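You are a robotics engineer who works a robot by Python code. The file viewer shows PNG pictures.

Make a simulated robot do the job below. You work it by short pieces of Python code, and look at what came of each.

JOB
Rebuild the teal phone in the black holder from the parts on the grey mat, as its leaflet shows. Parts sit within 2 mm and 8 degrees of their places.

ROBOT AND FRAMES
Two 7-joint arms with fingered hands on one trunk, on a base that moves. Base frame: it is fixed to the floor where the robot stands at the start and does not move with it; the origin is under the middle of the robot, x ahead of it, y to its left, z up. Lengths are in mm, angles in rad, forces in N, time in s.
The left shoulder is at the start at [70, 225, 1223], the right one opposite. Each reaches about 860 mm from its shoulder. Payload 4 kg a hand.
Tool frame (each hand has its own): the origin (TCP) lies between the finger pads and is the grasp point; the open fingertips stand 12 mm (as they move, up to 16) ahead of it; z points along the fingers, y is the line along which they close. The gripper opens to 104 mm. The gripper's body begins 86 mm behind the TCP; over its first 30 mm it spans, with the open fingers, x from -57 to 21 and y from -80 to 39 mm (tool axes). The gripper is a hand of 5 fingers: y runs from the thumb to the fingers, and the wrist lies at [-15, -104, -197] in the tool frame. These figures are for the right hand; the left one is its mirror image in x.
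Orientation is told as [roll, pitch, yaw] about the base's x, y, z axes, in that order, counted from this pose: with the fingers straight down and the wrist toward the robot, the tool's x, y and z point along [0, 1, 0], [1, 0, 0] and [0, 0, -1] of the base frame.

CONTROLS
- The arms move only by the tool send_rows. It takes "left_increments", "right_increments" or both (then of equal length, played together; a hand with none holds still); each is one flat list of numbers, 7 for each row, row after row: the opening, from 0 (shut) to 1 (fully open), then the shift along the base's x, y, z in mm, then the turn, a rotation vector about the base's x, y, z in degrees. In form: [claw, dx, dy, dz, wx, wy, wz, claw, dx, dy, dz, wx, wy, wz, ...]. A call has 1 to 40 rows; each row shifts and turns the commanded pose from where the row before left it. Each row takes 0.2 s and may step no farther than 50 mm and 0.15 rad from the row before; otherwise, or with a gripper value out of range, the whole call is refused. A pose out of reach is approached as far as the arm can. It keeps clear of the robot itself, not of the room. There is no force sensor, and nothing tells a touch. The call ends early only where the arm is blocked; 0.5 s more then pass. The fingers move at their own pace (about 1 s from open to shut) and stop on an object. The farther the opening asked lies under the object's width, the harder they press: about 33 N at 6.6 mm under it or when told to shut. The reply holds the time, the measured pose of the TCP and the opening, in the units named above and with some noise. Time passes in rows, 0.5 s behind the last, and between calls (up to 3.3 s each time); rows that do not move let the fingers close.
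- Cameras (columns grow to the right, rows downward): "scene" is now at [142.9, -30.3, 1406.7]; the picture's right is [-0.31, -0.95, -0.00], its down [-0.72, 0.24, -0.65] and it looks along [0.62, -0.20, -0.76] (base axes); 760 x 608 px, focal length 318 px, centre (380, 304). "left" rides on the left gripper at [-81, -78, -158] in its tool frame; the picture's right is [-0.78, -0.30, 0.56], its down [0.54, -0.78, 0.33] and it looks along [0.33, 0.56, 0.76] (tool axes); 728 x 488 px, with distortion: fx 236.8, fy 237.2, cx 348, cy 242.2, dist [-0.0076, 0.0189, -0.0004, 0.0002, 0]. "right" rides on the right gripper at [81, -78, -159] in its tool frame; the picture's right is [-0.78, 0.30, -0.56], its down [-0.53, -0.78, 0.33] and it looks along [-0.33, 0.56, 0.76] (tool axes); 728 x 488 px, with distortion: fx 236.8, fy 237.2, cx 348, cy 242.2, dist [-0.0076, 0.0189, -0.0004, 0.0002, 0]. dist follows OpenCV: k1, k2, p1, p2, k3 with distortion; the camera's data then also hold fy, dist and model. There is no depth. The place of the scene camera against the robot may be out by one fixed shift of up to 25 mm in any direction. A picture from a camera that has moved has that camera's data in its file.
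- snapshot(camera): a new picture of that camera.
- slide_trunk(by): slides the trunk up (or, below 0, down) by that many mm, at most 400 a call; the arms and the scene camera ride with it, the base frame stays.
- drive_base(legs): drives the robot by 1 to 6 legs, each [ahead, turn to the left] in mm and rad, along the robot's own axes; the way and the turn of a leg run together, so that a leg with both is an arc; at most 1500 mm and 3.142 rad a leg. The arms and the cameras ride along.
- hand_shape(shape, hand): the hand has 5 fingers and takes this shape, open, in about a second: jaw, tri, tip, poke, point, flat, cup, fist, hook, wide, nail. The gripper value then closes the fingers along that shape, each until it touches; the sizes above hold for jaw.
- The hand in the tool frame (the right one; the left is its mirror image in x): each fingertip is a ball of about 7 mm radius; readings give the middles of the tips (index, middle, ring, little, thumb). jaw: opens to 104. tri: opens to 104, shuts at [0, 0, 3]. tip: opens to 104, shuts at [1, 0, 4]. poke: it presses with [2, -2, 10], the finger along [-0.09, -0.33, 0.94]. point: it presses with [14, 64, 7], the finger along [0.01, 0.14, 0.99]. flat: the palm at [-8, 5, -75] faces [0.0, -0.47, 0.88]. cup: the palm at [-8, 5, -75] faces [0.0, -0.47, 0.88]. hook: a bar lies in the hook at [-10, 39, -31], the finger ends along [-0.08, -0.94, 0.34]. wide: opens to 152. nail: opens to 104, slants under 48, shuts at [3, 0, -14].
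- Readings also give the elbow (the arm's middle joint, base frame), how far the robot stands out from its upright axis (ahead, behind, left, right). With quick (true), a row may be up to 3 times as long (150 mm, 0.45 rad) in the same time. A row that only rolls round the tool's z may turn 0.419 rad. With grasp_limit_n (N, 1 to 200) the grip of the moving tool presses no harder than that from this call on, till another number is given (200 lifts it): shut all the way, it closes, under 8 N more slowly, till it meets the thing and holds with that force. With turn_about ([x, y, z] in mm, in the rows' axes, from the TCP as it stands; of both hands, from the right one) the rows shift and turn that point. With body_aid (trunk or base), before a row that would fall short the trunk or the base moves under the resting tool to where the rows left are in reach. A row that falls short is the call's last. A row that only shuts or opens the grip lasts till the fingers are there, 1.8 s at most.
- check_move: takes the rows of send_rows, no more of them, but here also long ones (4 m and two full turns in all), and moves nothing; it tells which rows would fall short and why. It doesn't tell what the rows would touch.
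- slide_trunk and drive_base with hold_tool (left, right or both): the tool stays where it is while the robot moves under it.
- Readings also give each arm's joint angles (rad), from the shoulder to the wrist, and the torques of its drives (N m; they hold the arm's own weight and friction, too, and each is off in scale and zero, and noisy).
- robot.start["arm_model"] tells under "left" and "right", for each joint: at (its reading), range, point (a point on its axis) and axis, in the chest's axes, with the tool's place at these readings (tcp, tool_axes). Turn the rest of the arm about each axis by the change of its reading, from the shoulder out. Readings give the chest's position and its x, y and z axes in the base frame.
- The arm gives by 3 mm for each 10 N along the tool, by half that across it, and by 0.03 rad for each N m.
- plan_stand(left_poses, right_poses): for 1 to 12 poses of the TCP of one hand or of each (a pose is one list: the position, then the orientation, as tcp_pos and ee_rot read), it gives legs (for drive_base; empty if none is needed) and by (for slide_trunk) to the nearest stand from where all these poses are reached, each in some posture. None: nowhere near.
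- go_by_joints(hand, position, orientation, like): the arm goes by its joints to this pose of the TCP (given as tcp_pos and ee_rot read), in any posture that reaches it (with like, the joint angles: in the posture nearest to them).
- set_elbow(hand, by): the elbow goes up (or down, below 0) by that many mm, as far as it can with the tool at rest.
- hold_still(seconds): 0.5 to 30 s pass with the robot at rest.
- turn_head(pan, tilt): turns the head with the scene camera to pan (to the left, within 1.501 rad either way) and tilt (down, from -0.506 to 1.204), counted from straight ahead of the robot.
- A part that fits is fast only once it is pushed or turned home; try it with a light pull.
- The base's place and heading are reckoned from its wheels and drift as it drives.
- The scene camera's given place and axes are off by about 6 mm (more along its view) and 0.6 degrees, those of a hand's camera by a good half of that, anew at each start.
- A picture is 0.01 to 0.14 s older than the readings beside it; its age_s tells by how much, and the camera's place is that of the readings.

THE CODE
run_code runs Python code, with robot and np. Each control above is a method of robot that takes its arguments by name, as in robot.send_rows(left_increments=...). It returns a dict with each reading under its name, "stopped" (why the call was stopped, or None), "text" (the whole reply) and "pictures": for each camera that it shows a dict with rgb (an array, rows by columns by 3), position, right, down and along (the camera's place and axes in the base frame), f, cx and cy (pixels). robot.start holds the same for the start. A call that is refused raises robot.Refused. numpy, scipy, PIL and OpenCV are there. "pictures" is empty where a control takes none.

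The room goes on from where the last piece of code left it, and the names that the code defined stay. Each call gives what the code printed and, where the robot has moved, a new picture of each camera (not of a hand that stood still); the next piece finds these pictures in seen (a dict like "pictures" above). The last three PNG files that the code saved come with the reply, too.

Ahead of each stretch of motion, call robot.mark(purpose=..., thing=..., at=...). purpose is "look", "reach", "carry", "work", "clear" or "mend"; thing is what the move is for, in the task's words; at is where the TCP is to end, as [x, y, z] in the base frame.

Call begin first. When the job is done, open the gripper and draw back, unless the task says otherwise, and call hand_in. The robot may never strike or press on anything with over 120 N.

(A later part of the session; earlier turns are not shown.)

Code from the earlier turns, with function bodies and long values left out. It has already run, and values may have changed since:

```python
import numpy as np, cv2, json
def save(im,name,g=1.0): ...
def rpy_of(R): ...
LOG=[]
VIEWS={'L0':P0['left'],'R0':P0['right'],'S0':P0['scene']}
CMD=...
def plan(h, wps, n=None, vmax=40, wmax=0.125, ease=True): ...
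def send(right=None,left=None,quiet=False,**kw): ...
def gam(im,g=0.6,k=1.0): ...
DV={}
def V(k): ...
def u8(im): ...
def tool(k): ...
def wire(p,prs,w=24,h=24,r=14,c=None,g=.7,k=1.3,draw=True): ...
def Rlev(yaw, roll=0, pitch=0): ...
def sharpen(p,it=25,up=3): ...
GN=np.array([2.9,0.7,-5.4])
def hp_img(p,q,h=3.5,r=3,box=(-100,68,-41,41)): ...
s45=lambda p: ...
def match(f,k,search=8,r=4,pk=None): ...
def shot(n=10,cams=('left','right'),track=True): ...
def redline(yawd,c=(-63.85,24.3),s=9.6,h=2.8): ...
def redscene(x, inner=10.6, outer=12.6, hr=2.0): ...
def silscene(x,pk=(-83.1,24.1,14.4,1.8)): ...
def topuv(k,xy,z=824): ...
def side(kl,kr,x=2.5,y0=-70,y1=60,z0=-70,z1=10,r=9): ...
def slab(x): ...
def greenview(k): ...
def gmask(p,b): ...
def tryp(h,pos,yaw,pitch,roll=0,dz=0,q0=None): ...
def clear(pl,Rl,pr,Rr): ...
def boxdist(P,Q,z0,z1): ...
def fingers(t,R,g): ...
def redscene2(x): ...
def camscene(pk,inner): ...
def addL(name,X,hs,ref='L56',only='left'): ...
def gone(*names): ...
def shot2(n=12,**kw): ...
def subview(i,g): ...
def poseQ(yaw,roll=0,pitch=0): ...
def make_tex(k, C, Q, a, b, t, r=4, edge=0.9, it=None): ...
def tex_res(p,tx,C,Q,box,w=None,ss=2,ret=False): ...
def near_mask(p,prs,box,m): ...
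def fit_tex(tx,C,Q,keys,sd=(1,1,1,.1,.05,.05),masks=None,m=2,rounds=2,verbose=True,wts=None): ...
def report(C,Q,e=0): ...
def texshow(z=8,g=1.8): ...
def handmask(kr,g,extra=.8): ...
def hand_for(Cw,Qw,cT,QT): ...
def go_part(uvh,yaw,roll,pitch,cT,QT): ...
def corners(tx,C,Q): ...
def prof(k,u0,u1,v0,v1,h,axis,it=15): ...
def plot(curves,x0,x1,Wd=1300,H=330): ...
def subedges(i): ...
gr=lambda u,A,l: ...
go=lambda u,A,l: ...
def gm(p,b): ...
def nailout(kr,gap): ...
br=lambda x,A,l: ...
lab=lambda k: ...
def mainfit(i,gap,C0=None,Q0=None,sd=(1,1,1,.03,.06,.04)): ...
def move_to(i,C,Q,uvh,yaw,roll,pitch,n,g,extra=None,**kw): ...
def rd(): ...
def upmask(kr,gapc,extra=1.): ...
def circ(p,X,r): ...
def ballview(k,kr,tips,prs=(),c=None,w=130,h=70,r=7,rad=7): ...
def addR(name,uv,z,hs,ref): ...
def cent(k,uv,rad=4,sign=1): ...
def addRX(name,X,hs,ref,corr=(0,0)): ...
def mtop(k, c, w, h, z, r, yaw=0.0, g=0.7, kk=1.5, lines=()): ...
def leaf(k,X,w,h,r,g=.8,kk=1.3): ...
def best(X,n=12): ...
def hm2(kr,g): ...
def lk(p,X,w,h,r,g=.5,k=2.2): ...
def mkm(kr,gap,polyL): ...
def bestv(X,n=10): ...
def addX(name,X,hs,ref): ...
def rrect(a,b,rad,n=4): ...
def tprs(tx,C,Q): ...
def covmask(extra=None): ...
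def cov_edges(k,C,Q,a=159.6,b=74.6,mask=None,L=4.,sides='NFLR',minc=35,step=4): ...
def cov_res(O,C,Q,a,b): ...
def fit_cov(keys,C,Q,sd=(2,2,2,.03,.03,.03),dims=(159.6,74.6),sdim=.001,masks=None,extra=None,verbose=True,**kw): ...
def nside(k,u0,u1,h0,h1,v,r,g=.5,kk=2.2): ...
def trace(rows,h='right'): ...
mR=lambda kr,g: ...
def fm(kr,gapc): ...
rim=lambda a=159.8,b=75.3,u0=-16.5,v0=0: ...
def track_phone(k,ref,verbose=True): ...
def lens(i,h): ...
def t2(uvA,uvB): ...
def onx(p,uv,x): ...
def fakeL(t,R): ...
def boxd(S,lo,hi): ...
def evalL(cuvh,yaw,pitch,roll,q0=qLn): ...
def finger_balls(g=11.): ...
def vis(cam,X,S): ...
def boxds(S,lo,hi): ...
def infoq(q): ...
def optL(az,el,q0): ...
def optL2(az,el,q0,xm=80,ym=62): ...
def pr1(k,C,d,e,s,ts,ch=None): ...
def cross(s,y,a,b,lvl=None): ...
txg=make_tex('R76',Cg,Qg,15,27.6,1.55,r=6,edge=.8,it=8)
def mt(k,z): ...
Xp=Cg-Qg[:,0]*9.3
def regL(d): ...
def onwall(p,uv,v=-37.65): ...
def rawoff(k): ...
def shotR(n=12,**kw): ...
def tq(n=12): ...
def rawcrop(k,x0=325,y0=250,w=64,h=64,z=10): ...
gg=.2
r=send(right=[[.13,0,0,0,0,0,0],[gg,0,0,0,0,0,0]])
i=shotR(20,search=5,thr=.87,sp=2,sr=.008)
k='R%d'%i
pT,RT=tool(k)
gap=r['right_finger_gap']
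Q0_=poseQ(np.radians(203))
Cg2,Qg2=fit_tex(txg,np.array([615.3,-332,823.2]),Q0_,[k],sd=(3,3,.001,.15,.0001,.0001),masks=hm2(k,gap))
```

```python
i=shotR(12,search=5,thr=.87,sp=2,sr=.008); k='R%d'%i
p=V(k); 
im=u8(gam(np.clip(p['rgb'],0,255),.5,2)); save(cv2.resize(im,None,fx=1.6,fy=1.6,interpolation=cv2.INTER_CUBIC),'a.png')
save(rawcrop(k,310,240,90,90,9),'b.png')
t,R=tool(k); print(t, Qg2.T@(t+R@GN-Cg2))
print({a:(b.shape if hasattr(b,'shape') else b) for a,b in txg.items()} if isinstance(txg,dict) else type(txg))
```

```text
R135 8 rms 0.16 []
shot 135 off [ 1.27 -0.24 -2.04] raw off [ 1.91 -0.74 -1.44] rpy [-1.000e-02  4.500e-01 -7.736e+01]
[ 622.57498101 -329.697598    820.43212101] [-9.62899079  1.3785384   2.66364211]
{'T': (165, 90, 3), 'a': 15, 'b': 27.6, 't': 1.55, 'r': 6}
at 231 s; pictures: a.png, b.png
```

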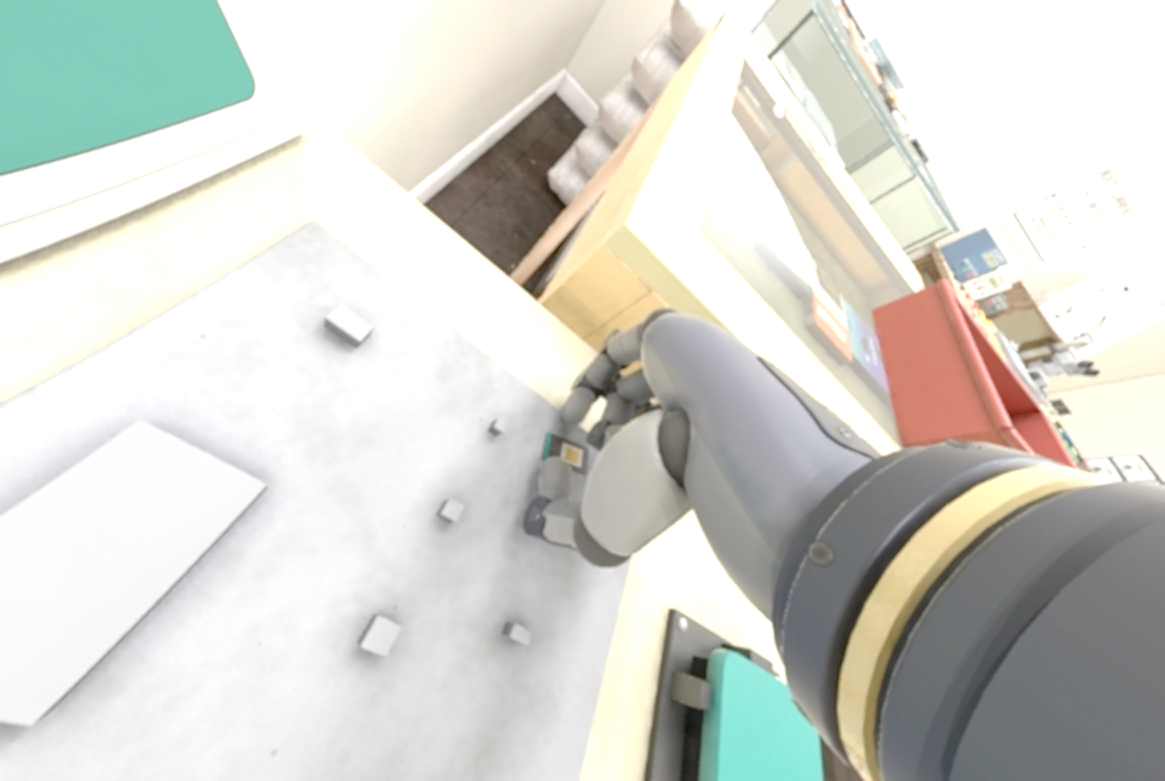

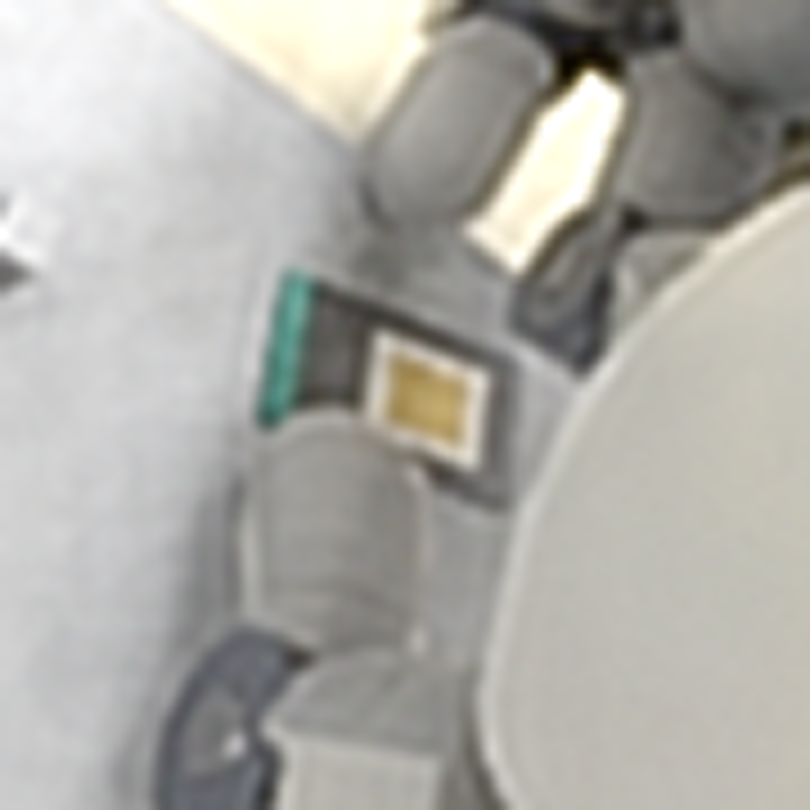

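```python
for j,l in enumerate(LOG):
    if l.get('right_shape')=='nail' and 'cmd_right' in l and l['right_finger_gap']<34:
        c=l['cmd_right']; T=l['right_fingertips']
        print(j,l['time_s'],'g%.3f'%c['g'],'gap',l['right_finger_gap'],'cz %.1f'%c['p'][2],'z',l['right_tcp_pos'][2],'rpy',np.degrees(rpy_of(c['R'])).round(1),'idx',T[0],'th',T[4],'tq',l['right_joint torques'][:4])
```

```text
, -16.1] tq [3.68, 4.07, 4.93, 4.65]
50 72.6 g0.180 gap 18.2 cz 827.1 z 827.3 rpy [ 0.  -5.   6.6] idx [2.9, 16.7, -14.1] th [2.4, -17.2, -13.9] tq [8.47, 3.22, 8.26, 7.32]
51 74.5 g0.075 gap 10.8 cz 827.1 z 827.8 rpy [ 0.  -5.   6.6] idx [2.8, 11.6, -14.9] th [1.9, -13.7, -14.7] tq [8.41, 4.09, 7.63, 6.97]
52 75.3 g0.075 gap 10.8 cz 835.1 z 835.5 rpy [ 0.  -5.   6.6] idx [2.8, 11.6, -14.9] th [1.9, -13.7, -14.7] tq [9.02, 4.11, 8.71, 7.26]
53 77.6 g0.075 gap 10.8 cz 842.6 z 842.6 rpy [-0.  -5.   6.5] idx [2.8, 11.6, -14.9] th [1.9, -13.7, -14.7] tq [4.98, 3.71, 7.1, 7.92]
54 78.3 g0.075 gap 10.8 cz 840.3 z 841.7 rpy [-0.  -5.   7.8] idx [2.8, 11.6, -14.9] th [1.9, -13.7, -14.7] tq [5.23, 4.55, 6.63, 8.05]
55 79.2 g0.075 gap 10.8 cz 838.6 z 840.9 rpy [ 0.1 -7.5  7.8] idx [2.8, 11.6, -14.9] th [1.9, -13.7, -14.7] tq [3.97, 4.51, 6.08, 8.47]
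56 79.7 g0.075 gap 10.9 cz 838.6 z 839.0 rpy [ 0.1 -7.5  7.8] idx [2.8, 11.6, -14.9] th [1.9, -13.7, -14.7] tq [4.03, 4.94, 6.54, 6.84]
57 80.8 g0.140 gap 13.8 cz 838.6 z 838.5 rpy [ 0.1 -7.5  7.8] idx [2.5, 11.6, -15.3] th [2.1, -15.3, -15.6] tq [4.17, 4.86, 6.21, 7.54]
58 82.7 g0.140 gap 15.2 cz 836.2 z 840.1 rpy [-0.  -2.9  7.7] idx [2.7, 14.6, -14.0] th [2.2, -13.8, -16.0] tq [4.23, 4.08, 5.38, 5.28]
59 87.1 g0.250 gap 25.8 cz 831.8 z 831.7 rpy [  0.   0. 105.] idx [2.0, 20.3, -14.5] th [1.7, -21.1, -15.2] tq [12.25, -1.84, 5.27, 6.19]
60 89.6 g0.250 gap 25.8 cz 844.4 z 845.5 rpy [ 0.  -8.  94.9] idx [2.0, 20.3, -14.5] th [1.7, -21.1, -15.2] tq [7.61, 4.41, 8.59, 5.86]
61 90.7 g0.250 gap 26.3 cz 840.2 z 840.7 rpy [ 0.  -8.  94.9] idx [2.0, 20.3, -14.5] th [1.7, -21.1, -15.2] tq [7.7, 4.15, 8.64, 6.73]
62 91.6 g0.250 gap 25.5 cz 841.0 z 842.7 rpy [ 0.  -8.  94.9] idx [2.0, 20.3, -14.5] th [2.5, -20.5, -13.5] tq [7.94, 5.1, 8.93, 5.65]
63 93.2 g0.300 gap 31.5 cz 837.0 z 841.8 rpy [ 0.  -5.  97.8] idx [2.1, 23.1, -13.4] th [2.2, -22.3, -16.5] tq [5.84, 2.71, 5.55, 4.59]
64 94.0 g0.280 gap 29.3 cz 857.0 z 857.5 rpy [ 0.  -5.  97.8] idx [2.1, 21.9, -14.1] th [2.2, -23.0, -15.5] tq [8.29, 3.6, 8.93, 4.94]
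65 96.2 g0.250 gap 27.7 cz 831.9 z 832.6 rpy [ -0.  -0. 105.] idx [1.9, 20.9, -14.1] th [3.2, -22.1, -15.0] tq [11.67, -0.55, 5.21, 6.91]
66 97.3 g0.250 gap 27.7 cz 816.7 z 818.0 rpy [ -0.  -0. 105.] idx [2.3, 20.2, -14.6] th [3.2, -22.1, -15.0] tq [11.42, -1.81, 3.81, 5.9]
67 98.9 g0.100 gap 13.1 cz 816.3 z 817.6 rpy [ -0.  -0. 105.] idx [3.3, 12.5, -13.9] th [2.2, -13.5, -15.9] tq [11.55, -0.97, 4.1, 6.51]
68 100.0 g0.070 gap 11.3 cz 828.3 z 829.2 rpy [ -0.  -0. 105.] idx [3.7, 11.6, -13.9] th [2.8, -12.3, -15.4] tq [11.68, -0.69, 5.19, 6.76]
69 103.4 g0.070 gap 11.3 cz 842.9 z 843.4 rpy [-0.9 10.1 94. ] idx [3.7, 11.6, -13.9] th [2.8, -12.3, -15.4] tq [7.2, 6.06, 9.5, 4.92]
70 104.2 g0.070 gap 11.3 cz 840.1 z 840.5 rpy [ 0.5 11.3 94.3] idx [3.7, 11.6, -13.9] th [2.8, -12.3, -15.4] tq [7.3, 5.62, 9.26, 4.84]
71 105.0 g0.070 gap 11.3 cz 839.0 z 840.3 rpy [ 0.5 11.3 95.2] idx [3.7, 11.6, -13.9] th [2.8, -12.3, -15.4] tq [6.67, 6.0, 8.86, 5.04]
72 105.9 g0.155 gap 14.9 cz 839.5 z 839.9 rpy [ 0.5 11.3 95.2] idx [4.0, 13.4, -14.0] th [3.1, -16.3, -15.0] tq [6.77, 6.29, 9.29, 4.66]
73 108.2 g0.280 gap 29.3 cz 833.2 z 838.3 rpy [-0.   3.  95.9] idx [2.6, 19.8, -15.9] th [2.1, -22.2, -14.7] tq [4.58, 7.29, 6.13, 1.93]
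74 109.0 g0.280 gap 29.1 cz 829.7 z 838.3 rpy [-0.   3.  95.9] idx [2.6, 19.8, -15.9] th [2.1, -22.2, -14.7] tq [2.92, 6.47, 2.88, 1.06]
75 118.1 g0.280 gap 32.0 cz 855.7 z 856.5 rpy [-0.   3.  95.9] idx [0.8, 23.9, -11.9] th [1.4, -23.3, -15.0] tq [7.06, 6.46, 10.02, 3.95]
76 119.8 g0.280 gap 29.1 cz 836.8 z 839.1 rpy [-0.   3.  95.9] idx [1.8, 20.2, -14.0] th [1.9, -22.5, -14.9] tq [5.74, 7.66, 7.69, 3.99]
79 126.1 g0.305 gap 33.4 cz 826.5 z 826.2 rpy [ 0.  0. 31.] idx [1.7, 22.8, -14.4] th [1.3, -24.7, -14.4] tq [11.47, 2.31, 5.54, 6.73]
80 127.1 g0.270 gap 33.4 cz 834.5 z 836.5 rpy [ 0.  0. 31.] idx [1.9, 23.9, -13.0] th [1.3, -24.7, -14.4] tq [11.85, 2.8, 5.7, 6.14]
81 130.7 g0.270 gap 32.7 cz 842.8 z 843.4 rpy [ 1.6 -2.9 97.4] idx [1.9, 23.9, -13.0] th [0.4, -25.6, -15.3] tq [6.79, 5.07, 8.93, 6.1]
82 131.5 g0.270 gap 32.7 cz 840.6 z 841.1 rpy [ 1.9 -1.8 95.4] idx [1.9, 23.9, -13.0] th [0.4, -25.6, -15.3] tq [6.59, 5.37, 8.75, 5.73]
83 132.3 g0.270 gap 33.1 cz 838.8 z 838.0 rpy [ 1.9 -1.8 95.7] idx [1.9, 23.9, -13.0] th [0.4, -25.6, -15.3] tq [6.42, 4.61, 9.21, 5.59]
103 164.6 g0.240 gap 24.3 cz 842.7 z 843.3 rpy [-0.   0.  97.5] idx [2.1, 19.4, -14.1] th [2.5, -20.1, -15.2] tq [6.62, 5.51, 9.13, 5.28]
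104 165.9 g0.240 gap 25.3 cz 836.7 z 839.3 rpy [-0.   0.  97.5] idx [2.0, 18.8, -13.5] th [2.0, -20.9, -14.5] tq [5.55, 5.66, 7.05, 3.33]
105 168.7 g0.240 gap 25.2 cz 830.8 z 830.6 rpy [-0.   0.  94.7] idx [2.1, 20.7, -12.9] th [2.8, -19.0, -15.1] tq [10.78, 1.21, 6.47, 5.34]
106 169.6 g0.240 gap 25.2 cz 826.0 z 825.9 rpy [-0.   0.  94.7] idx [2.1, 20.7, -12.9] th [2.8, -19.0, -15.1] tq [10.86, 1.19, 6.87, 5.6]
107 172.3 g0.060 gap 11.5 cz 825.5 z 825.7 rpy [-0.   0.  94.7] idx [3.0, 12.3, -13.6] th [3.1, -14.2, -15.1] tq [11.11, 2.21, 6.26, 5.89]
108 173.2 g0.060 gap 11.4 cz 835.5 z 834.8 rpy [-0.   0.  94.7] idx [3.0, 12.3, -13.6] th [3.1, -14.2, -15.1] tq [11.23, 2.03, 7.07, 5.82]
109 176.2 g0.060 gap 11.4 cz 846.0 z 846.8 rpy [ 0.5  0.  95.5] idx [2.6, 11.9, -13.5] th [2.3, -13.1, -14.9] tq [6.65, 7.12, 8.93, 4.32]
110 177.2 g0.060 gap 11.4 cz 840.1 z 840.7 rpy [ 1.   0.  95.6] idx [2.6, 11.9, -13.5] th [2.3, -13.1, -14.9] tq [6.62, 7.9, 9.37, 5.07]
111 178.9 g0.175 gap 19.3 cz 842.4 z 843.4 rpy [ 1.   0.  95.6] idx [4.1, 16.5, -13.4] th [1.9, -17.0, -16.0] tq [6.7, 7.42, 9.25, 4.79]
112 181.8 g0.055 gap 6.7 cz 838.7 z 841.0 rpy [  1.    0.  100.6] idx [3.2, 10.9, -14.2] th [3.0, -10.7, -15.1] tq [6.56, 6.95, 7.71, 3.95]
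113 182.8 g0.055 gap 5.4 cz 838.7 z 841.8 rpy [  1.    0.  105.6] idx [3.1, 10.1, -12.7] th [1.9, -10.7, -14.6] tq [6.62, 5.91, 7.11, 3.32]
114 183.5 g0.055 gap 7.3 cz 836.9 z 840.0 rpy [  1.    0.  105.6] idx [3.9, 9.1, -13.8] th [2.8, -10.7, -14.7] tq [5.36, 5.68, 6.55, 3.72]
117 190.2 g0.280 gap 32.4 cz 825.1 z 826.2 rpy [-0.   0.  95.7] idx [1.9, 23.4, -13.8] th [1.1, -25.6, -15.2] tq [10.64, 0.94, 6.45, 5.93]
118 191.2 g0.280 gap 32.3 cz 835.1 z 835.4 rpy [-0.   0.  95.7] idx [2.6, 22.7, -13.3] th [1.1, -25.6, -15.2] tq [11.32, 0.73, 7.54, 6.32]
119 194.5 g0.280 gap 32.3 cz 846.0 z 846.8 rpy [ 0.7  1.  96.8] idx [2.6, 22.7, -13.3] th [2.0, -24.8, -15.6] tq [6.81, 4.58, 8.77, 5.62]
120 195.6 g0.280 gap 32.3 cz 840.6 z 839.5 rpy [ 1.3  1.5 97. ] idx [2.6, 22.7, -13.3] th [2.0, -24.8, -15.6] tq [6.51, 4.25, 8.54, 6.26]
121 198.7 g0.200 gap 21.6 cz 844.1 z 843.8 rpy [ 1.3  1.5 97. ] idx [2.4, 18.2, -13.8] th [2.0, -17.7, -14.5] tq [7.16, 4.46, 8.76, 5.83]
122 200.2 g0.200 gap 20.7 cz 836.4 z 840.4 rpy [-0.  0. 97.] idx [3.0, 17.3, -13.7] th [2.0, -17.7, -14.5] tq [5.18, 4.76, 6.3, 3.85]
130 219.9 g0.240 gap 25.1 cz 836.4 z 841.3 rpy [0.  0.  9.5] idx [1.5, 18.4, -14.4] th [2.0, -21.0, -14.8] tq [2.3, 6.47, 4.56, 4.25]
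131 224.4 g0.185 gap 19.9 cz 823.9 z 823.1 rpy [  0.    0.  -66.5] idx [3.0, 17.4, -13.5] th [2.6, -18.5, -14.6] tq [9.42, 3.44, 6.82, 7.75]
132 225.2 g0.185 gap 19.8 cz 817.3 z 821.2 rpy [  0.    0.  -66.5] idx [3.0, 17.4, -13.5] th [3.2, -17.5, -14.5] tq [7.71, 2.44, 5.0, 4.94]
133 227.0 g0.215 gap 21.1 cz 818.0 z 818.4 rpy [ -0.5  -0.3 -77. ] idx [3.3, 18.8, -13.0] th [1.5, -19.5, -14.7] tq [9.5, 2.43, 5.47, 7.22]
134 227.6 g0.215 gap 21.4 cz 816.5 z 818.5 rpy [ -0.5  -0.3 -77. ] idx [2.8, 19.1, -14.4] th [1.5, -19.5, -14.7] tq [8.62, 2.09, 5.45, 6.72]
135 229.3 g0.060 gap 8.1 cz 816.5 z 818.0 rpy [ -0.5  -0.3 -77. ] idx [4.5, 8.9, -14.9] th [3.0, -9.5, -16.9] tq [9.76, 2.45, 5.35, 7.35]
136 230.2 g0.060 gap 5.8 cz 822.5 z 822.7 rpy [ -0.5  -0.3 -77. ] idx [3.3, 10.8, -13.2] th [2.1, -10.6, -15.7] tq [9.93, 2.68, 5.55, 7.05]
137 231.1 g0.200 gap 20.1 cz 822.5 z 822.6 rpy [ -0.5  -0.3 -77. ] idx [2.3, 18.2, -13.0] th [2.4, -18.5, -14.5] tq [9.85, 2.49, 5.41, 7.52]
at 231 s; pictures: none, as the robot has not moved
```

```python
Rn=Rlev(np.radians(-76.5),np.radians(-0.5),np.radians(-2.0))
pn=CMD['right']['p'].copy(); pn[2]=815.3
robot.mark(purpose='mend',thing='SIM tray',at=[float(v) for v in pn])
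rows=plan('right',[(pn,Rn,0.2)],n=3)
rows=np.vstack([rows,[0.105,0,0,0,0,0,0]])
r=send(right=rows,grasp_limit_n=5)
i=shotR(12,search=5,thr=.87,sp=2,sr=.008); k='R%d'%i
save(rawcrop(k,310,240,90,90,9),'b.png')
gap=r['right_finger_gap']
Cg3,Qg3=fit_tex(txg,Cg2,Qg2,[k],sd=(1.5,1.5,.05,.02,.02,.15),masks=lambda p,b:hm2(k,gap)(p,b))
t,R=tool(k); print(t, Qg3.T@(t+R@GN-Cg3), np.degrees(np.arctan2(Qg3[1,0],Qg3[0,0])))
```

```text
t 232.9 stopped None
right [621.1, -329.4, 817.7] [-0.009, -0.033, -1.337] gap 13.8 tips [[3.5, 12.6, -14.4], [-9.1, -3.6, -53.1], [-25.2, -8.1, -59.7], [-35.9, -7.7, -65.9], [3.0, -14.0, -15.7]] q [0.775, 0.412, -0.75, 1.176, 0.086, -1.738, 1.698] tq [9.14, 2.57, 5.15, 5.8, -0.62, -0.37, 0.03]
  cmd right [ 621.31 -329.45  815.3 ] [-0.0087 -0.0349 -1.335 ] 0.105 pics []
R136 8 rms 0.17 []
shot 136 off [ 1.29  0.51 -0.09] raw off [ 1.06 -0.44  1.81] rpy [ -0.19  -1.46 -77.05]
top centre [ 616.13 -332.17  823.21] uvh [111.01 141.96 -17.66] yaw -158.85 (to phone -168.27) left-up 0.8 far-down -0.2 err 3.1
[ 622.59773343 -328.94421871  815.20902646] [-10.00923595   0.25782456  -2.55878736] -158.84760280767742
at 233 s; pictures: scene, right, b.png
```

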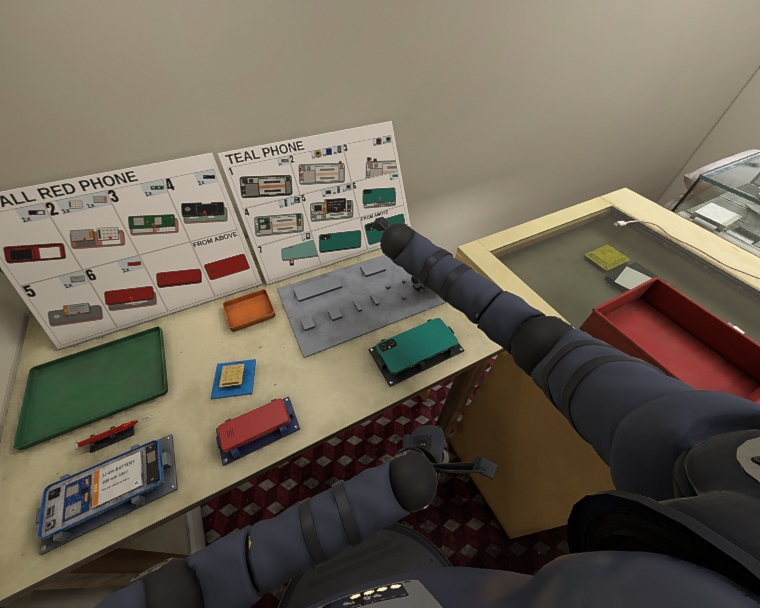

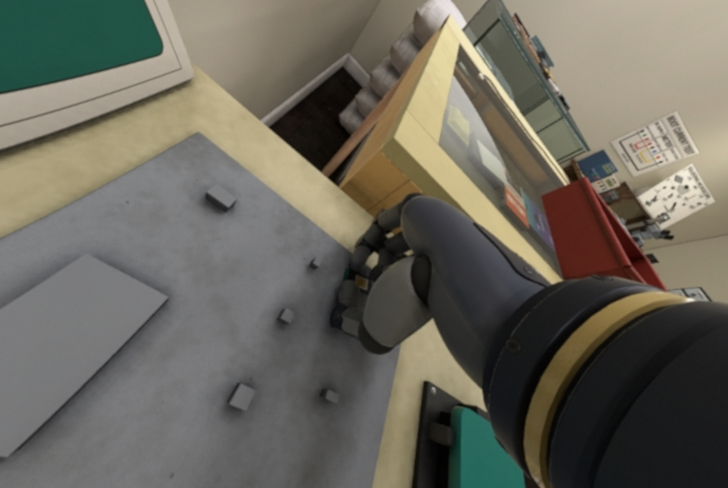

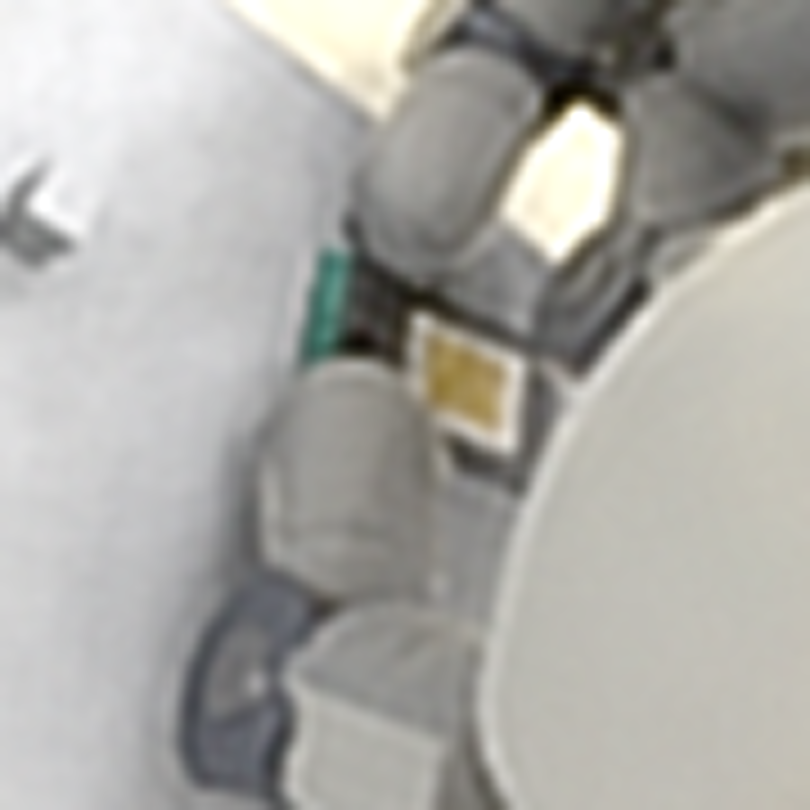

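```python
robot.mark(purpose='reach',thing='SIM tray',at=[float(v) for v in CMD['right']['p']+[0,0,.4]])
r=send(right=[[0.07,0,0,.4,0,0,0],[0.07,0,0,0,0,0,0]],grasp_limit_n=5)
i=shotR(12,search=5,thr=.87,sp=2,sr=.008); k='R%d'%i
save(rawcrop(k,310,240,90,90,9),'b.png')
gap=r['right_finger_gap']
Cg4,Qg4=fit_tex(txg,Cg3,Qg3,[k],sd=(1.5,1.5,.3,.03,.03,.15),masks=lambda p,b:hm2(k,gap)(p,b))
t,R=tool(k); print(t, Qg4.T@(t+R@GN-Cg4), np.degrees(np.arctan2(Qg4[1,0],Qg4[0,0])))
```

```text
t 233.8 stopped None
right [621.0, -329.2, 817.8] [-0.009, -0.034, -1.337] gap 8.7 tips [[3.8, 9.7, -15.2], [-8.0, -2.2, -56.7], [-24.5, -4.6, -64.1], [-37.4, -6.2, -69.6], [1.8, -10.4, -16.2]] q [0.775, 0.412, -0.75, 1.178, 0.084, -1.738, 1.7] tq [8.85, 2.74, 4.8, 5.92, -0.63, -0.26, 0.0]
  cmd right [ 621.31 -329.45  815.7 ] [-0.0087 -0.0349 -1.335 ] 0.07 pics []
R137 8 rms 0.16 []
shot 137 off [ 1.23  0.68 -0.29] raw off [ 0.98 -0.36  1.54] rpy [ -0.16  -1.49 -77.06]
top centre [ 616.71 -334.41  823.16] uvh [113.31 142.16 -17.71] yaw -158.89 (to phone -168.31) left-up -0.5 far-down -0.4 err 2.8
[ 622.53967627 -328.76931036  815.40605574] [-10.29375849  -2.16992545  -2.29342594] -158.89040915603493
at 234 s; pictures: scene, right, b.png
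```

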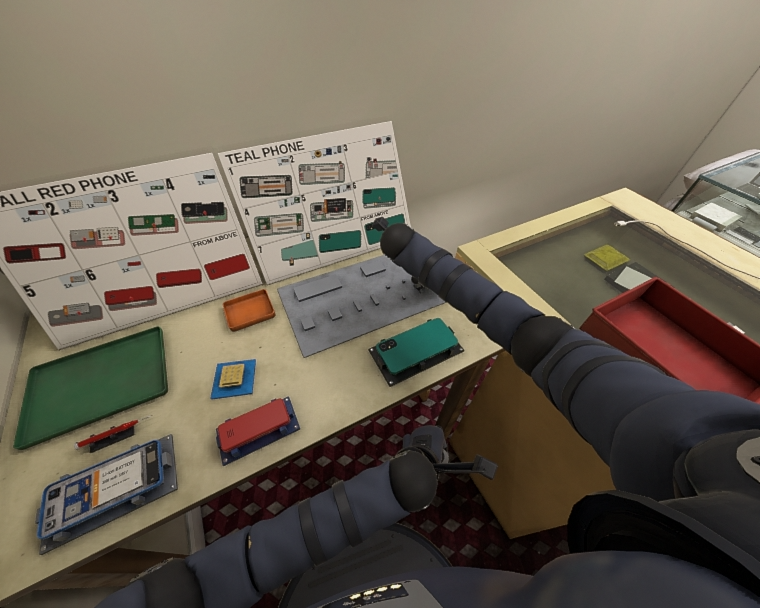

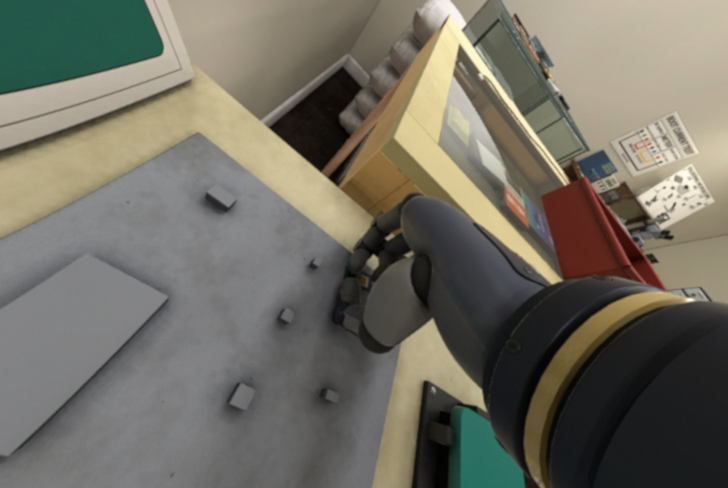

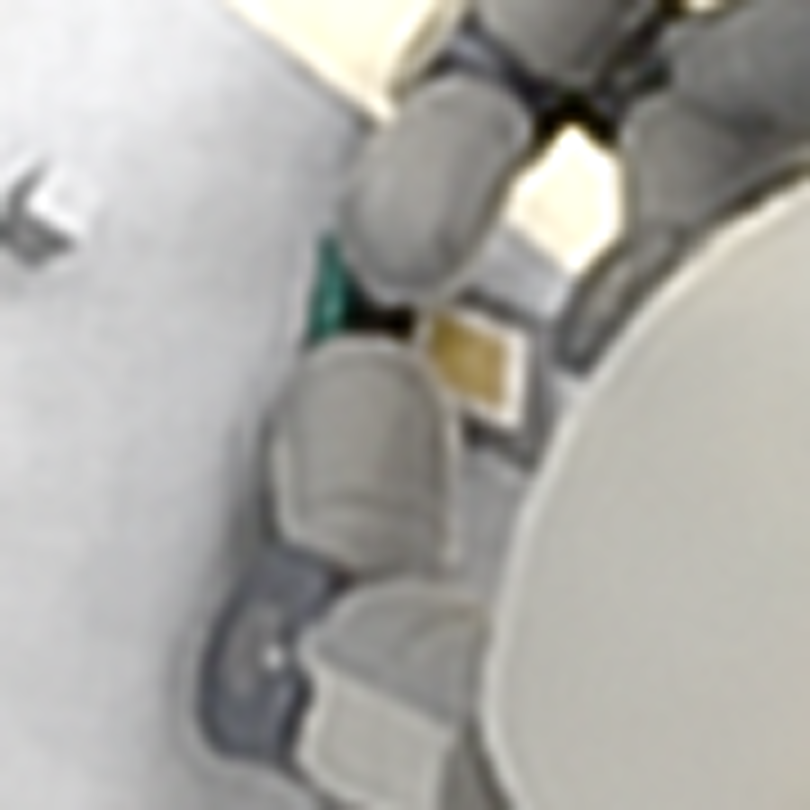

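```python
out=[]
for kk,p in VIEWS.items():
    if kk[0]=='L' and ('R'+kk[1:]) in VIEWS:
        kr='R'+kk[1:]
        try: t,R=tool(kr)
        except Exception as e: continue
        g=VIEWS[kr].get('cmd',{}).get('g',None)
        d=R.T@(V(kk)['position']-(t+R@GN)); 
        out.append((kk,round(np.linalg.norm(d)),d.round(0),g))
for o in out:
    if o[3] is not None and o[3]<.45: print(o)
```

```text
('L3', 423, array([ 347.,  -56., -235.]), 0.19230769230769232)
('L4', 424, array([ 349.,  -56., -234.]), 0.1)
('L6', 411, array([ 348.,  -55., -211.]), 0.0)
('L7', 393, array([ 341.,   82., -176.]), 0.0)
('L8', 395, array([ 341.,   83., -182.]), 0.0)
('L9', 395, array([ 341.,   82., -181.]), 0.11)
('L10', 392, array([ 321.,   39., -222.]), 0.15)
('L11', 385, array([ 290.,  -97., -233.]), 0.15)
('L12', 385, array([ 291.,  -97., -232.]), 0.0)
('L13', 293, array([ 191.,   57., -214.]), 0.0)
('L14', 296, array([ 194.,   46., -219.]), 0.0)
('L15', 297, array([ 194.,   47., -219.]), 0.0)
('L16', 298, array([ 195.,   47., -220.]), 0.13)
('L17', 299, array([ 196.,   43., -221.]), 0.098)
('L18', 300, array([ 189.,   70., -222.]), 0.098)
('L19', 300, array([ 190.,   69., -222.]), 0.0)
('L20', 300, array([ 175.,  102., -222.]), 0.0)
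('L21', 301, array([ 176.,  101., -222.]), 0.0)
('L22', 301, array([ 176.,  101., -222.]), 0.0)
('L24', 295, array([ 178.,   92., -216.]), 0.145)
('L25', 449, array([ 364., -122., -233.]), 0.095)
('L26', 449, array([ 363., -122., -234.]), 0.024)
('L27', 438, array([ 363., -122., -213.]), 0.024)
('L28', 299, array([ 186.,   90., -216.]), 0.024)
('L29', 303, array([ 186.,   89., -221.]), 0.024)
('L30', 303, array([ 187.,   89., -222.]), 0.024)
('L31', 303, array([ 186.,   90., -221.]), 0.024)
('L32', 303, array([ 186.,   90., -222.]), 0.024)
('L33', 303, array([ 187.,   89., -221.]), 0.024)
('L34', 302, array([ 186.,   75., -226.]), 0.024)
('L35', 303, array([ 187.,  100., -216.]), 0.024)
('L36', 303, array([ 186.,  100., -217.]), 0.085)
('L37', 300, array([ 186.,   90., -217.]), 0.12)
('L38', 416, array([ 322., -101., -244.]), 0.12)
('L39', 416, array([ 321., -101., -244.]), 0.04)
('L40', 304, array([ 208.,   62., -213.]), 0.04)
('L41', 307, array([ 209.,   62., -216.]), 0.04)
('L42', 307, array([ 209.,   61., -217.]), 0.04)
('L43', 308, array([ 211.,   76., -210.]), 0.04)
('L44', 308, array([ 211.,   77., -211.]), 0.115)
('L45', 304, array([ 209.,   75., -207.]), 0.15)
('L46', 306, array([ 207.,   47., -220.]), 0.15)
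('L47', 382, array([ 279.,  -97., -242.]), 0.18)
('L48', 381, array([ 279.,  -97., -242.]), 0.075)
('L49', 377, array([ 278.,  -97., -234.]), 0.075)
('L50', 293, array([ 190.,   66., -213.]), 0.075)
('L51', 293, array([ 188.,   70., -214.]), 0.075)
('L52', 294, array([ 189.,   80., -212.]), 0.075)
('L53', 295, array([ 190.,   79., -211.]), 0.075)
('L54', 295, array([ 190.,   79., -212.]), 0.14)
('L55', 293, array([ 189.,   49., -218.]), 0.14)
('L56', 301, array([  61.,  160., -247.]), 0.25)
('L57', 361, array([ -69.,  297., -193.]), 0.25)
('L58', 361, array([ -71.,  294., -198.]), 0.25)
('L59', 364, array([ -70.,  298., -197.]), 0.25)
('L60', 354, array([ -83.,  269., -214.]), 0.3)
('L61', 342, array([ -79.,  267., -198.]), 0.28)
('L62', 299, array([  62.,  158., -246.]), 0.25)
('L63', 311, array([  62.,  159., -260.]), 0.25)
('L64', 312, array([  62.,  160., -261.]), 0.1)
('L65', 303, array([  62.,  159., -250.]), 0.07)
('L66', 461, array([ -71.,  345., -298.]), 0.07)
('L67', 463, array([ -65.,  338., -309.]), 0.07)
('L68', 463, array([ -72.,  337., -309.]), 0.07)
('L69', 463, array([ -72.,  337., -309.]), 0.155)
('L70', 483, array([ -92.,  396., -260.]), 0.28)
('L71', 483, array([ -90.,  399., -257.]), 0.28)
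('L72', 474, array([ -87.,  397., -244.]), 0.28)
('L73', 485, array([ -94.,  399., -259.]), 0.28)
('L74', 514, array([ 451.,   31., -246.]), 0.415)
('L75', 517, array([ 451.,   32., -250.]), 0.415)
('L76', 517, array([ 451.,   31., -251.]), 0.305)
('L77', 513, array([ 451.,   32., -241.]), 0.27)
('L78', 378, array([-106.,  285., -225.]), 0.27)
('L79', 379, array([ -95.,  285., -231.]), 0.27)
('L80', 380, array([ -97.,  284., -233.]), 0.27)
('L81', 380, array([ -97.,  284., -233.]), 0.365)
('L82', 395, array([-107.,  286., -250.]), 0.365)
('L83', 398, array([-106.,  285., -256.]), 0.365)
('L84', 398, array([-106.,  286., -255.]), 0.365)
('L100', 423, array([-100.,  336., -236.]), 0.24)
('L101', 424, array([ -99.,  336., -239.]), 0.24)
('L102', 391, array([  74.,  294., -247.]), 0.24)
('L103', 393, array([  72.,  293., -251.]), 0.24)
('L104', 393, array([  73.,  293., -251.]), 0.06)
('L105', 386, array([  72.,  292., -242.]), 0.06)
('L106', 465, array([ -90.,  391., -234.]), 0.06)
('L107', 467, array([ -90.,  391., -239.]), 0.06)
('L108', 466, array([ -90.,  391., -237.]), 0.175)
('L109', 467, array([-122.,  383., -238.]), 0.055)
('L110', 466, array([-154.,  368., -240.]), 0.055)
('L111', 467, array([-155.,  369., -240.]), 0.055)
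('L114', 325, array([  57.,  196., -253.]), 0.28)
('L115', 318, array([  57.,  197., -243.]), 0.28)
('L116', 377, array([-107.,  272., -239.]), 0.28)
('L117', 379, array([-106.,  268., -246.]), 0.28)
('L118', 377, array([-105.,  267., -245.]), 0.2)
('L119', 379, array([-111.,  273., -238.]), 0.2)
('L127', 410, array([ 316.,  113., -236.]), 0.24)
('L128', 442, array([-342., -269.,  -78.]), 0.185)
at 234 s; pictures: none, as the robot has not moved
```

```python
ks=['R56','R62','R63','R64','R65','R66','R102','R105','R129','R131','R132','R133','R134','R136','R137']
ks=[a for a in ks if a in VIEWS]
tiles=[]
for a in ks:
    im=rawcrop(a,325,245,64,72,5).copy(); cv2.putText(im,a+' g%.2f'%VIEWS[a].get('cmd',{}).get('g',-1),(4,16),0,.55,(255,0,0),2); tiles.append(im)
while len(tiles)%5: tiles.append(np.zeros_like(tiles[0]))
save(np.vstack([np.hstack(tiles[j:j+5]) for j in range(0,len(tiles),5)]),'a.png')
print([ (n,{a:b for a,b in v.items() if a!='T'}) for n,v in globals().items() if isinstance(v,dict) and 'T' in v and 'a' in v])
```

```text
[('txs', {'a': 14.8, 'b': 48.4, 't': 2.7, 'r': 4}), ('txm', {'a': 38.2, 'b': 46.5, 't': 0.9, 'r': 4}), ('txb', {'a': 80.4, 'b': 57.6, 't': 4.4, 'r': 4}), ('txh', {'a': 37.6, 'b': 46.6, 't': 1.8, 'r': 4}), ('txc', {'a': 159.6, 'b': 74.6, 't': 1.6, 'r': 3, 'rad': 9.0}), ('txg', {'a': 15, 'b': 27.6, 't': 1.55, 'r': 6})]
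at 234 s; pictures: a.png
```

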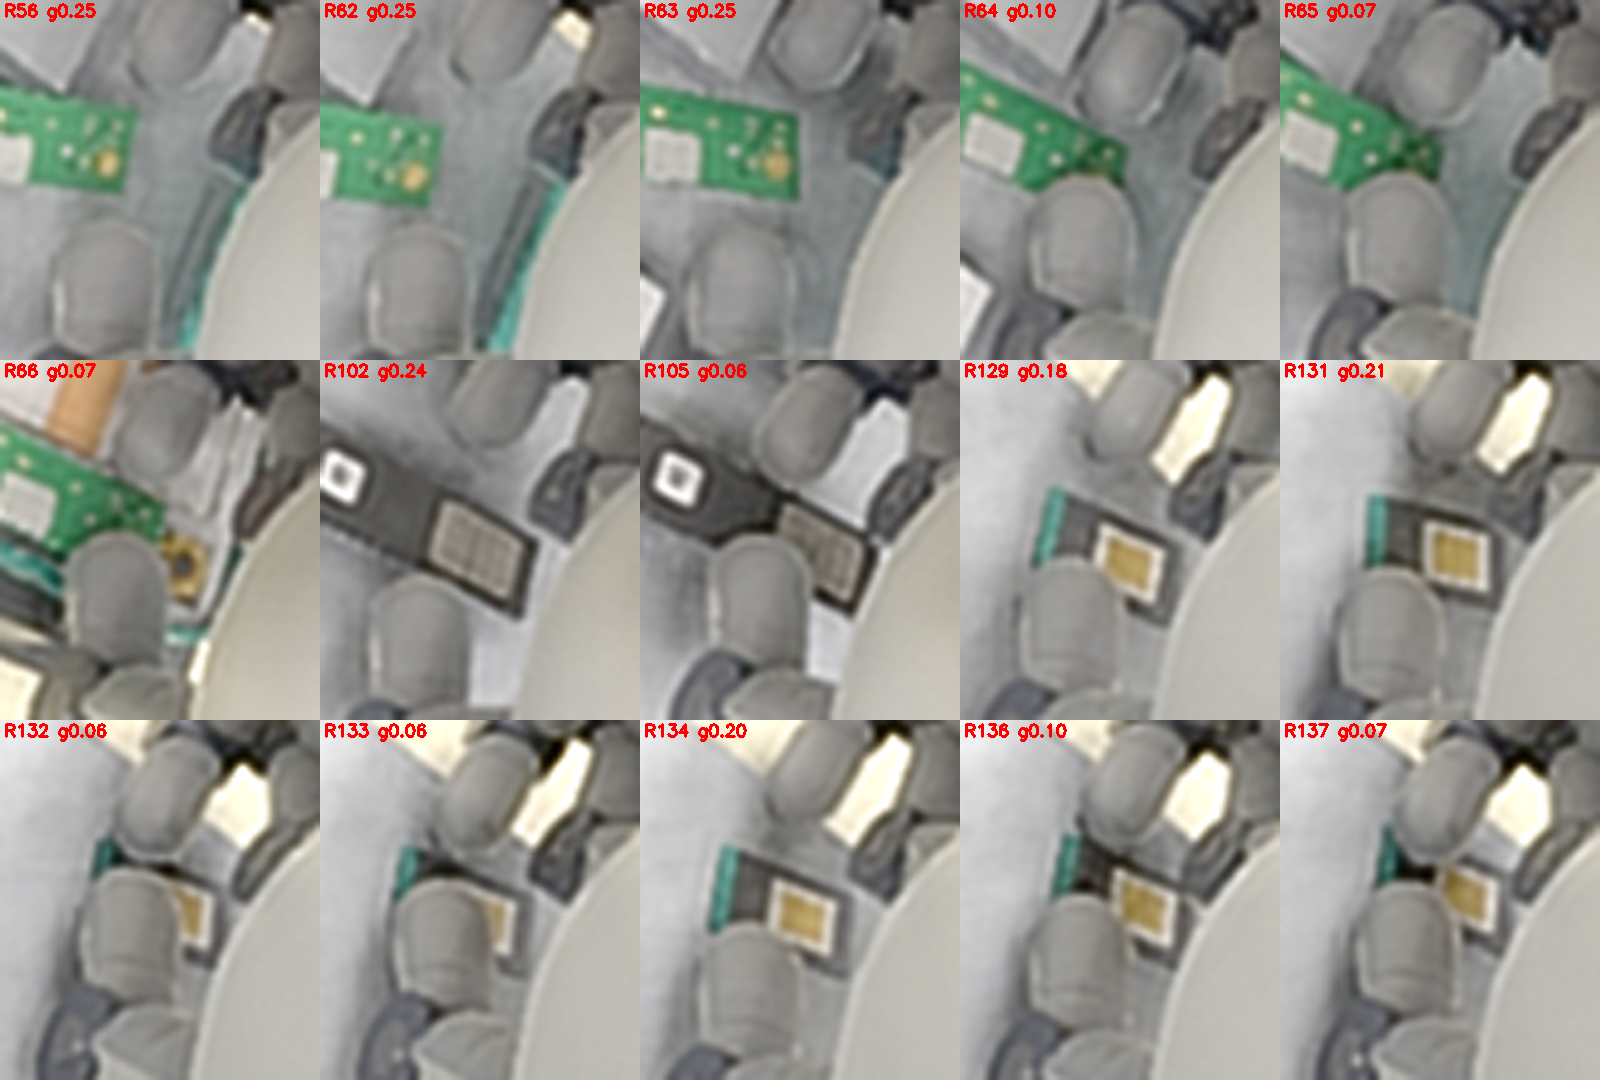

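```python
for a in ['R129','R130','R131','R132','R133','R134','R135','R136','R137']:
    t,R=tool(a); print(a,VIEWS[a]['cmd']['p'].round(2),VIEWS[a]['cmd']['g'],t.round(2),np.degrees(rpy_of(R)).round(2))
robot.mark(purpose='carry',thing='SIM tray',at=[float(v) for v in CMD['right']['p']+[0,0,7]])
r=send(right=[[0.07,0,0,2.5,0,0,0],[0.07,0,0,4.5,0,0,0]],grasp_limit_n=5)
i=shotR(12,search=5,thr=.87,sp=2,sr=.008); k='R%d'%i
save(np.hstack([rawcrop('R137',310,240,90,90,8),rawcrop(k,310,240,90,90,8)]),'b.png')
```

```text
R129 [ 620.83 -328.22  817.35] 0.185 [ 622.36 -327.98  819.11] [  0.79   0.4  -66.58]
R130 [ 621.31 -329.45  817.97] 0.215 [ 622.34 -329.13  816.91] [ 4.000e-02  5.000e-01 -7.743e+01]
R131 [ 621.31 -329.45  816.47] 0.215 [ 622.31 -329.51  815.94] [  0.12   0.5  -77.42]
R132 [ 621.31 -329.45  816.47] 0.06 [ 622.4  -329.43  815.38] [ 5.000e-02  5.900e-01 -7.743e+01]
R133 [ 621.31 -329.45  822.47] 0.06 [ 622.59 -329.62  820.55] [-1.000e-02  4.300e-01 -7.737e+01]
R134 [ 621.31 -329.45  822.47] 0.2 [ 622.58 -329.7   820.43] [-1.000e-02  4.500e-01 -7.736e+01]
R135 [ 621.31 -329.45  822.47] 0.2 [ 622.57 -329.7   820.43] [-1.000e-02  4.500e-01 -7.736e+01]
R136 [ 621.31 -329.45  815.3 ] 0.105 [ 622.6  -328.94  815.21] [ -0.19  -1.46 -77.05]
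R137 [ 621.31 -329.45  815.7 ] 0.07 [ 622.54 -328.77  815.41] [ -0.16  -1.49 -77.06]
t 234.7 stopped None
right [620.9, -332.0, 822.9] [-0.011, -0.032, -1.337] gap 5.9 tips [[3.2, 11.2, -13.2], [-7.5, -3.7, -49.2], [-25.0, -6.5, -58.4], [-34.9, -7.7, -64.2], [2.1, -10.6, -15.0]] q [0.777, 0.417, -0.745, 1.192, 0.087, -1.752, 1.693] tq [9.89, 2.67, 5.55, 7.25, -0.7, -0.24, 0.05]
  cmd right [ 621.31 -329.45  822.7 ] [-0.0087 -0.0349 -1.335 ] 0.07 pics []
R138 7 rms 0.09 []
shot 138 off [ 0.88 -0.69 -2.29] raw off [ 0.9  -2.96  0.73] rpy [ -0.17  -1.42 -76.97]
at 235 s; pictures: scene, right, b.png
```

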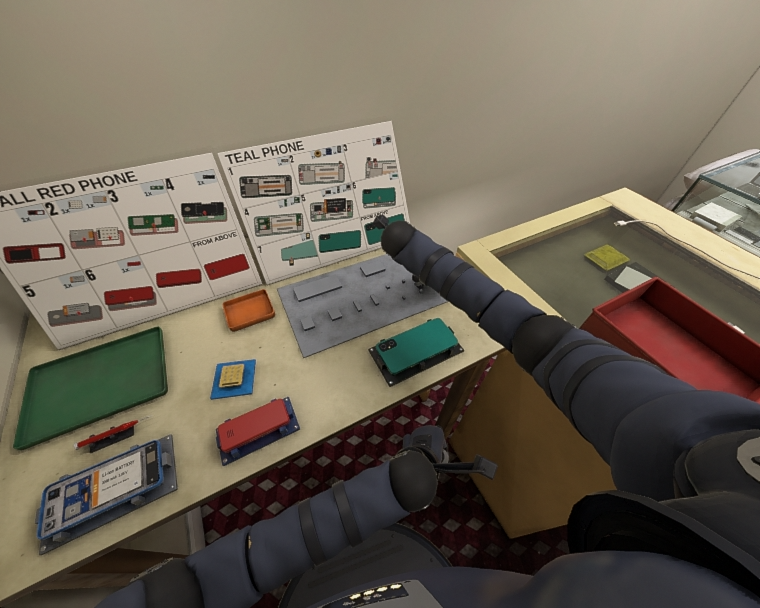

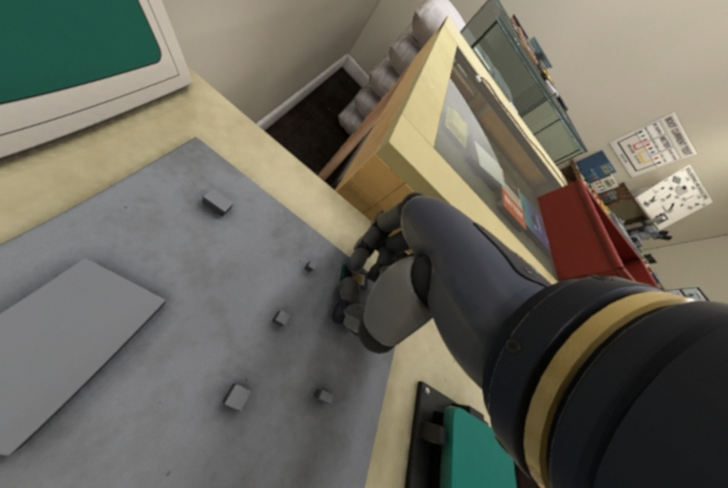

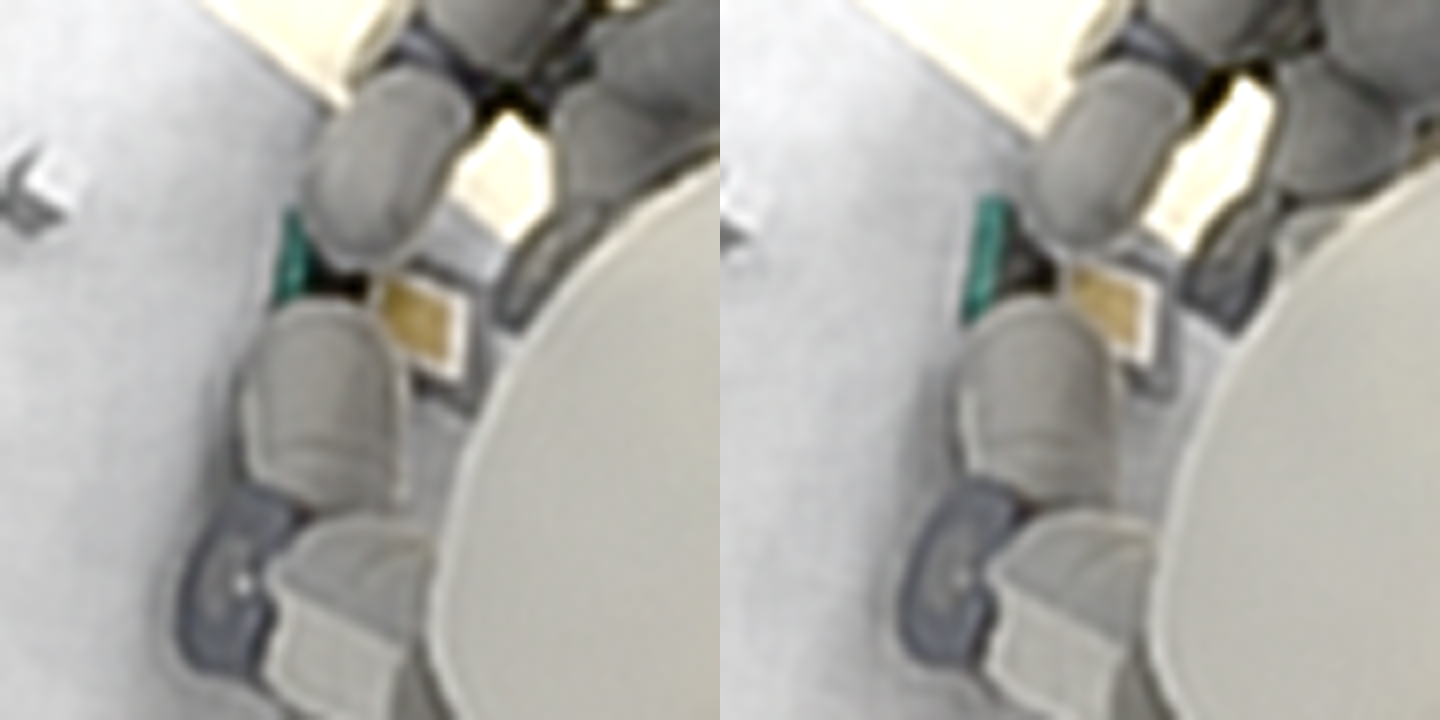

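```python
ims=[]
for a in ['R135','R102','R74','R25','R91','R129']:
    im=mtop(a,(610,-330),150,160,821.5,3.4,0.,g=.6,kk=1.7).copy(); cv2.putText(im,a,(200,50),0,.7,(255,0,0),2); ims.append(im)
save(np.vstack([np.hstack(ims[:3]),np.hstack(ims[3:])]),'a.png')
```

```text
at 235 s; pictures: a.png
```

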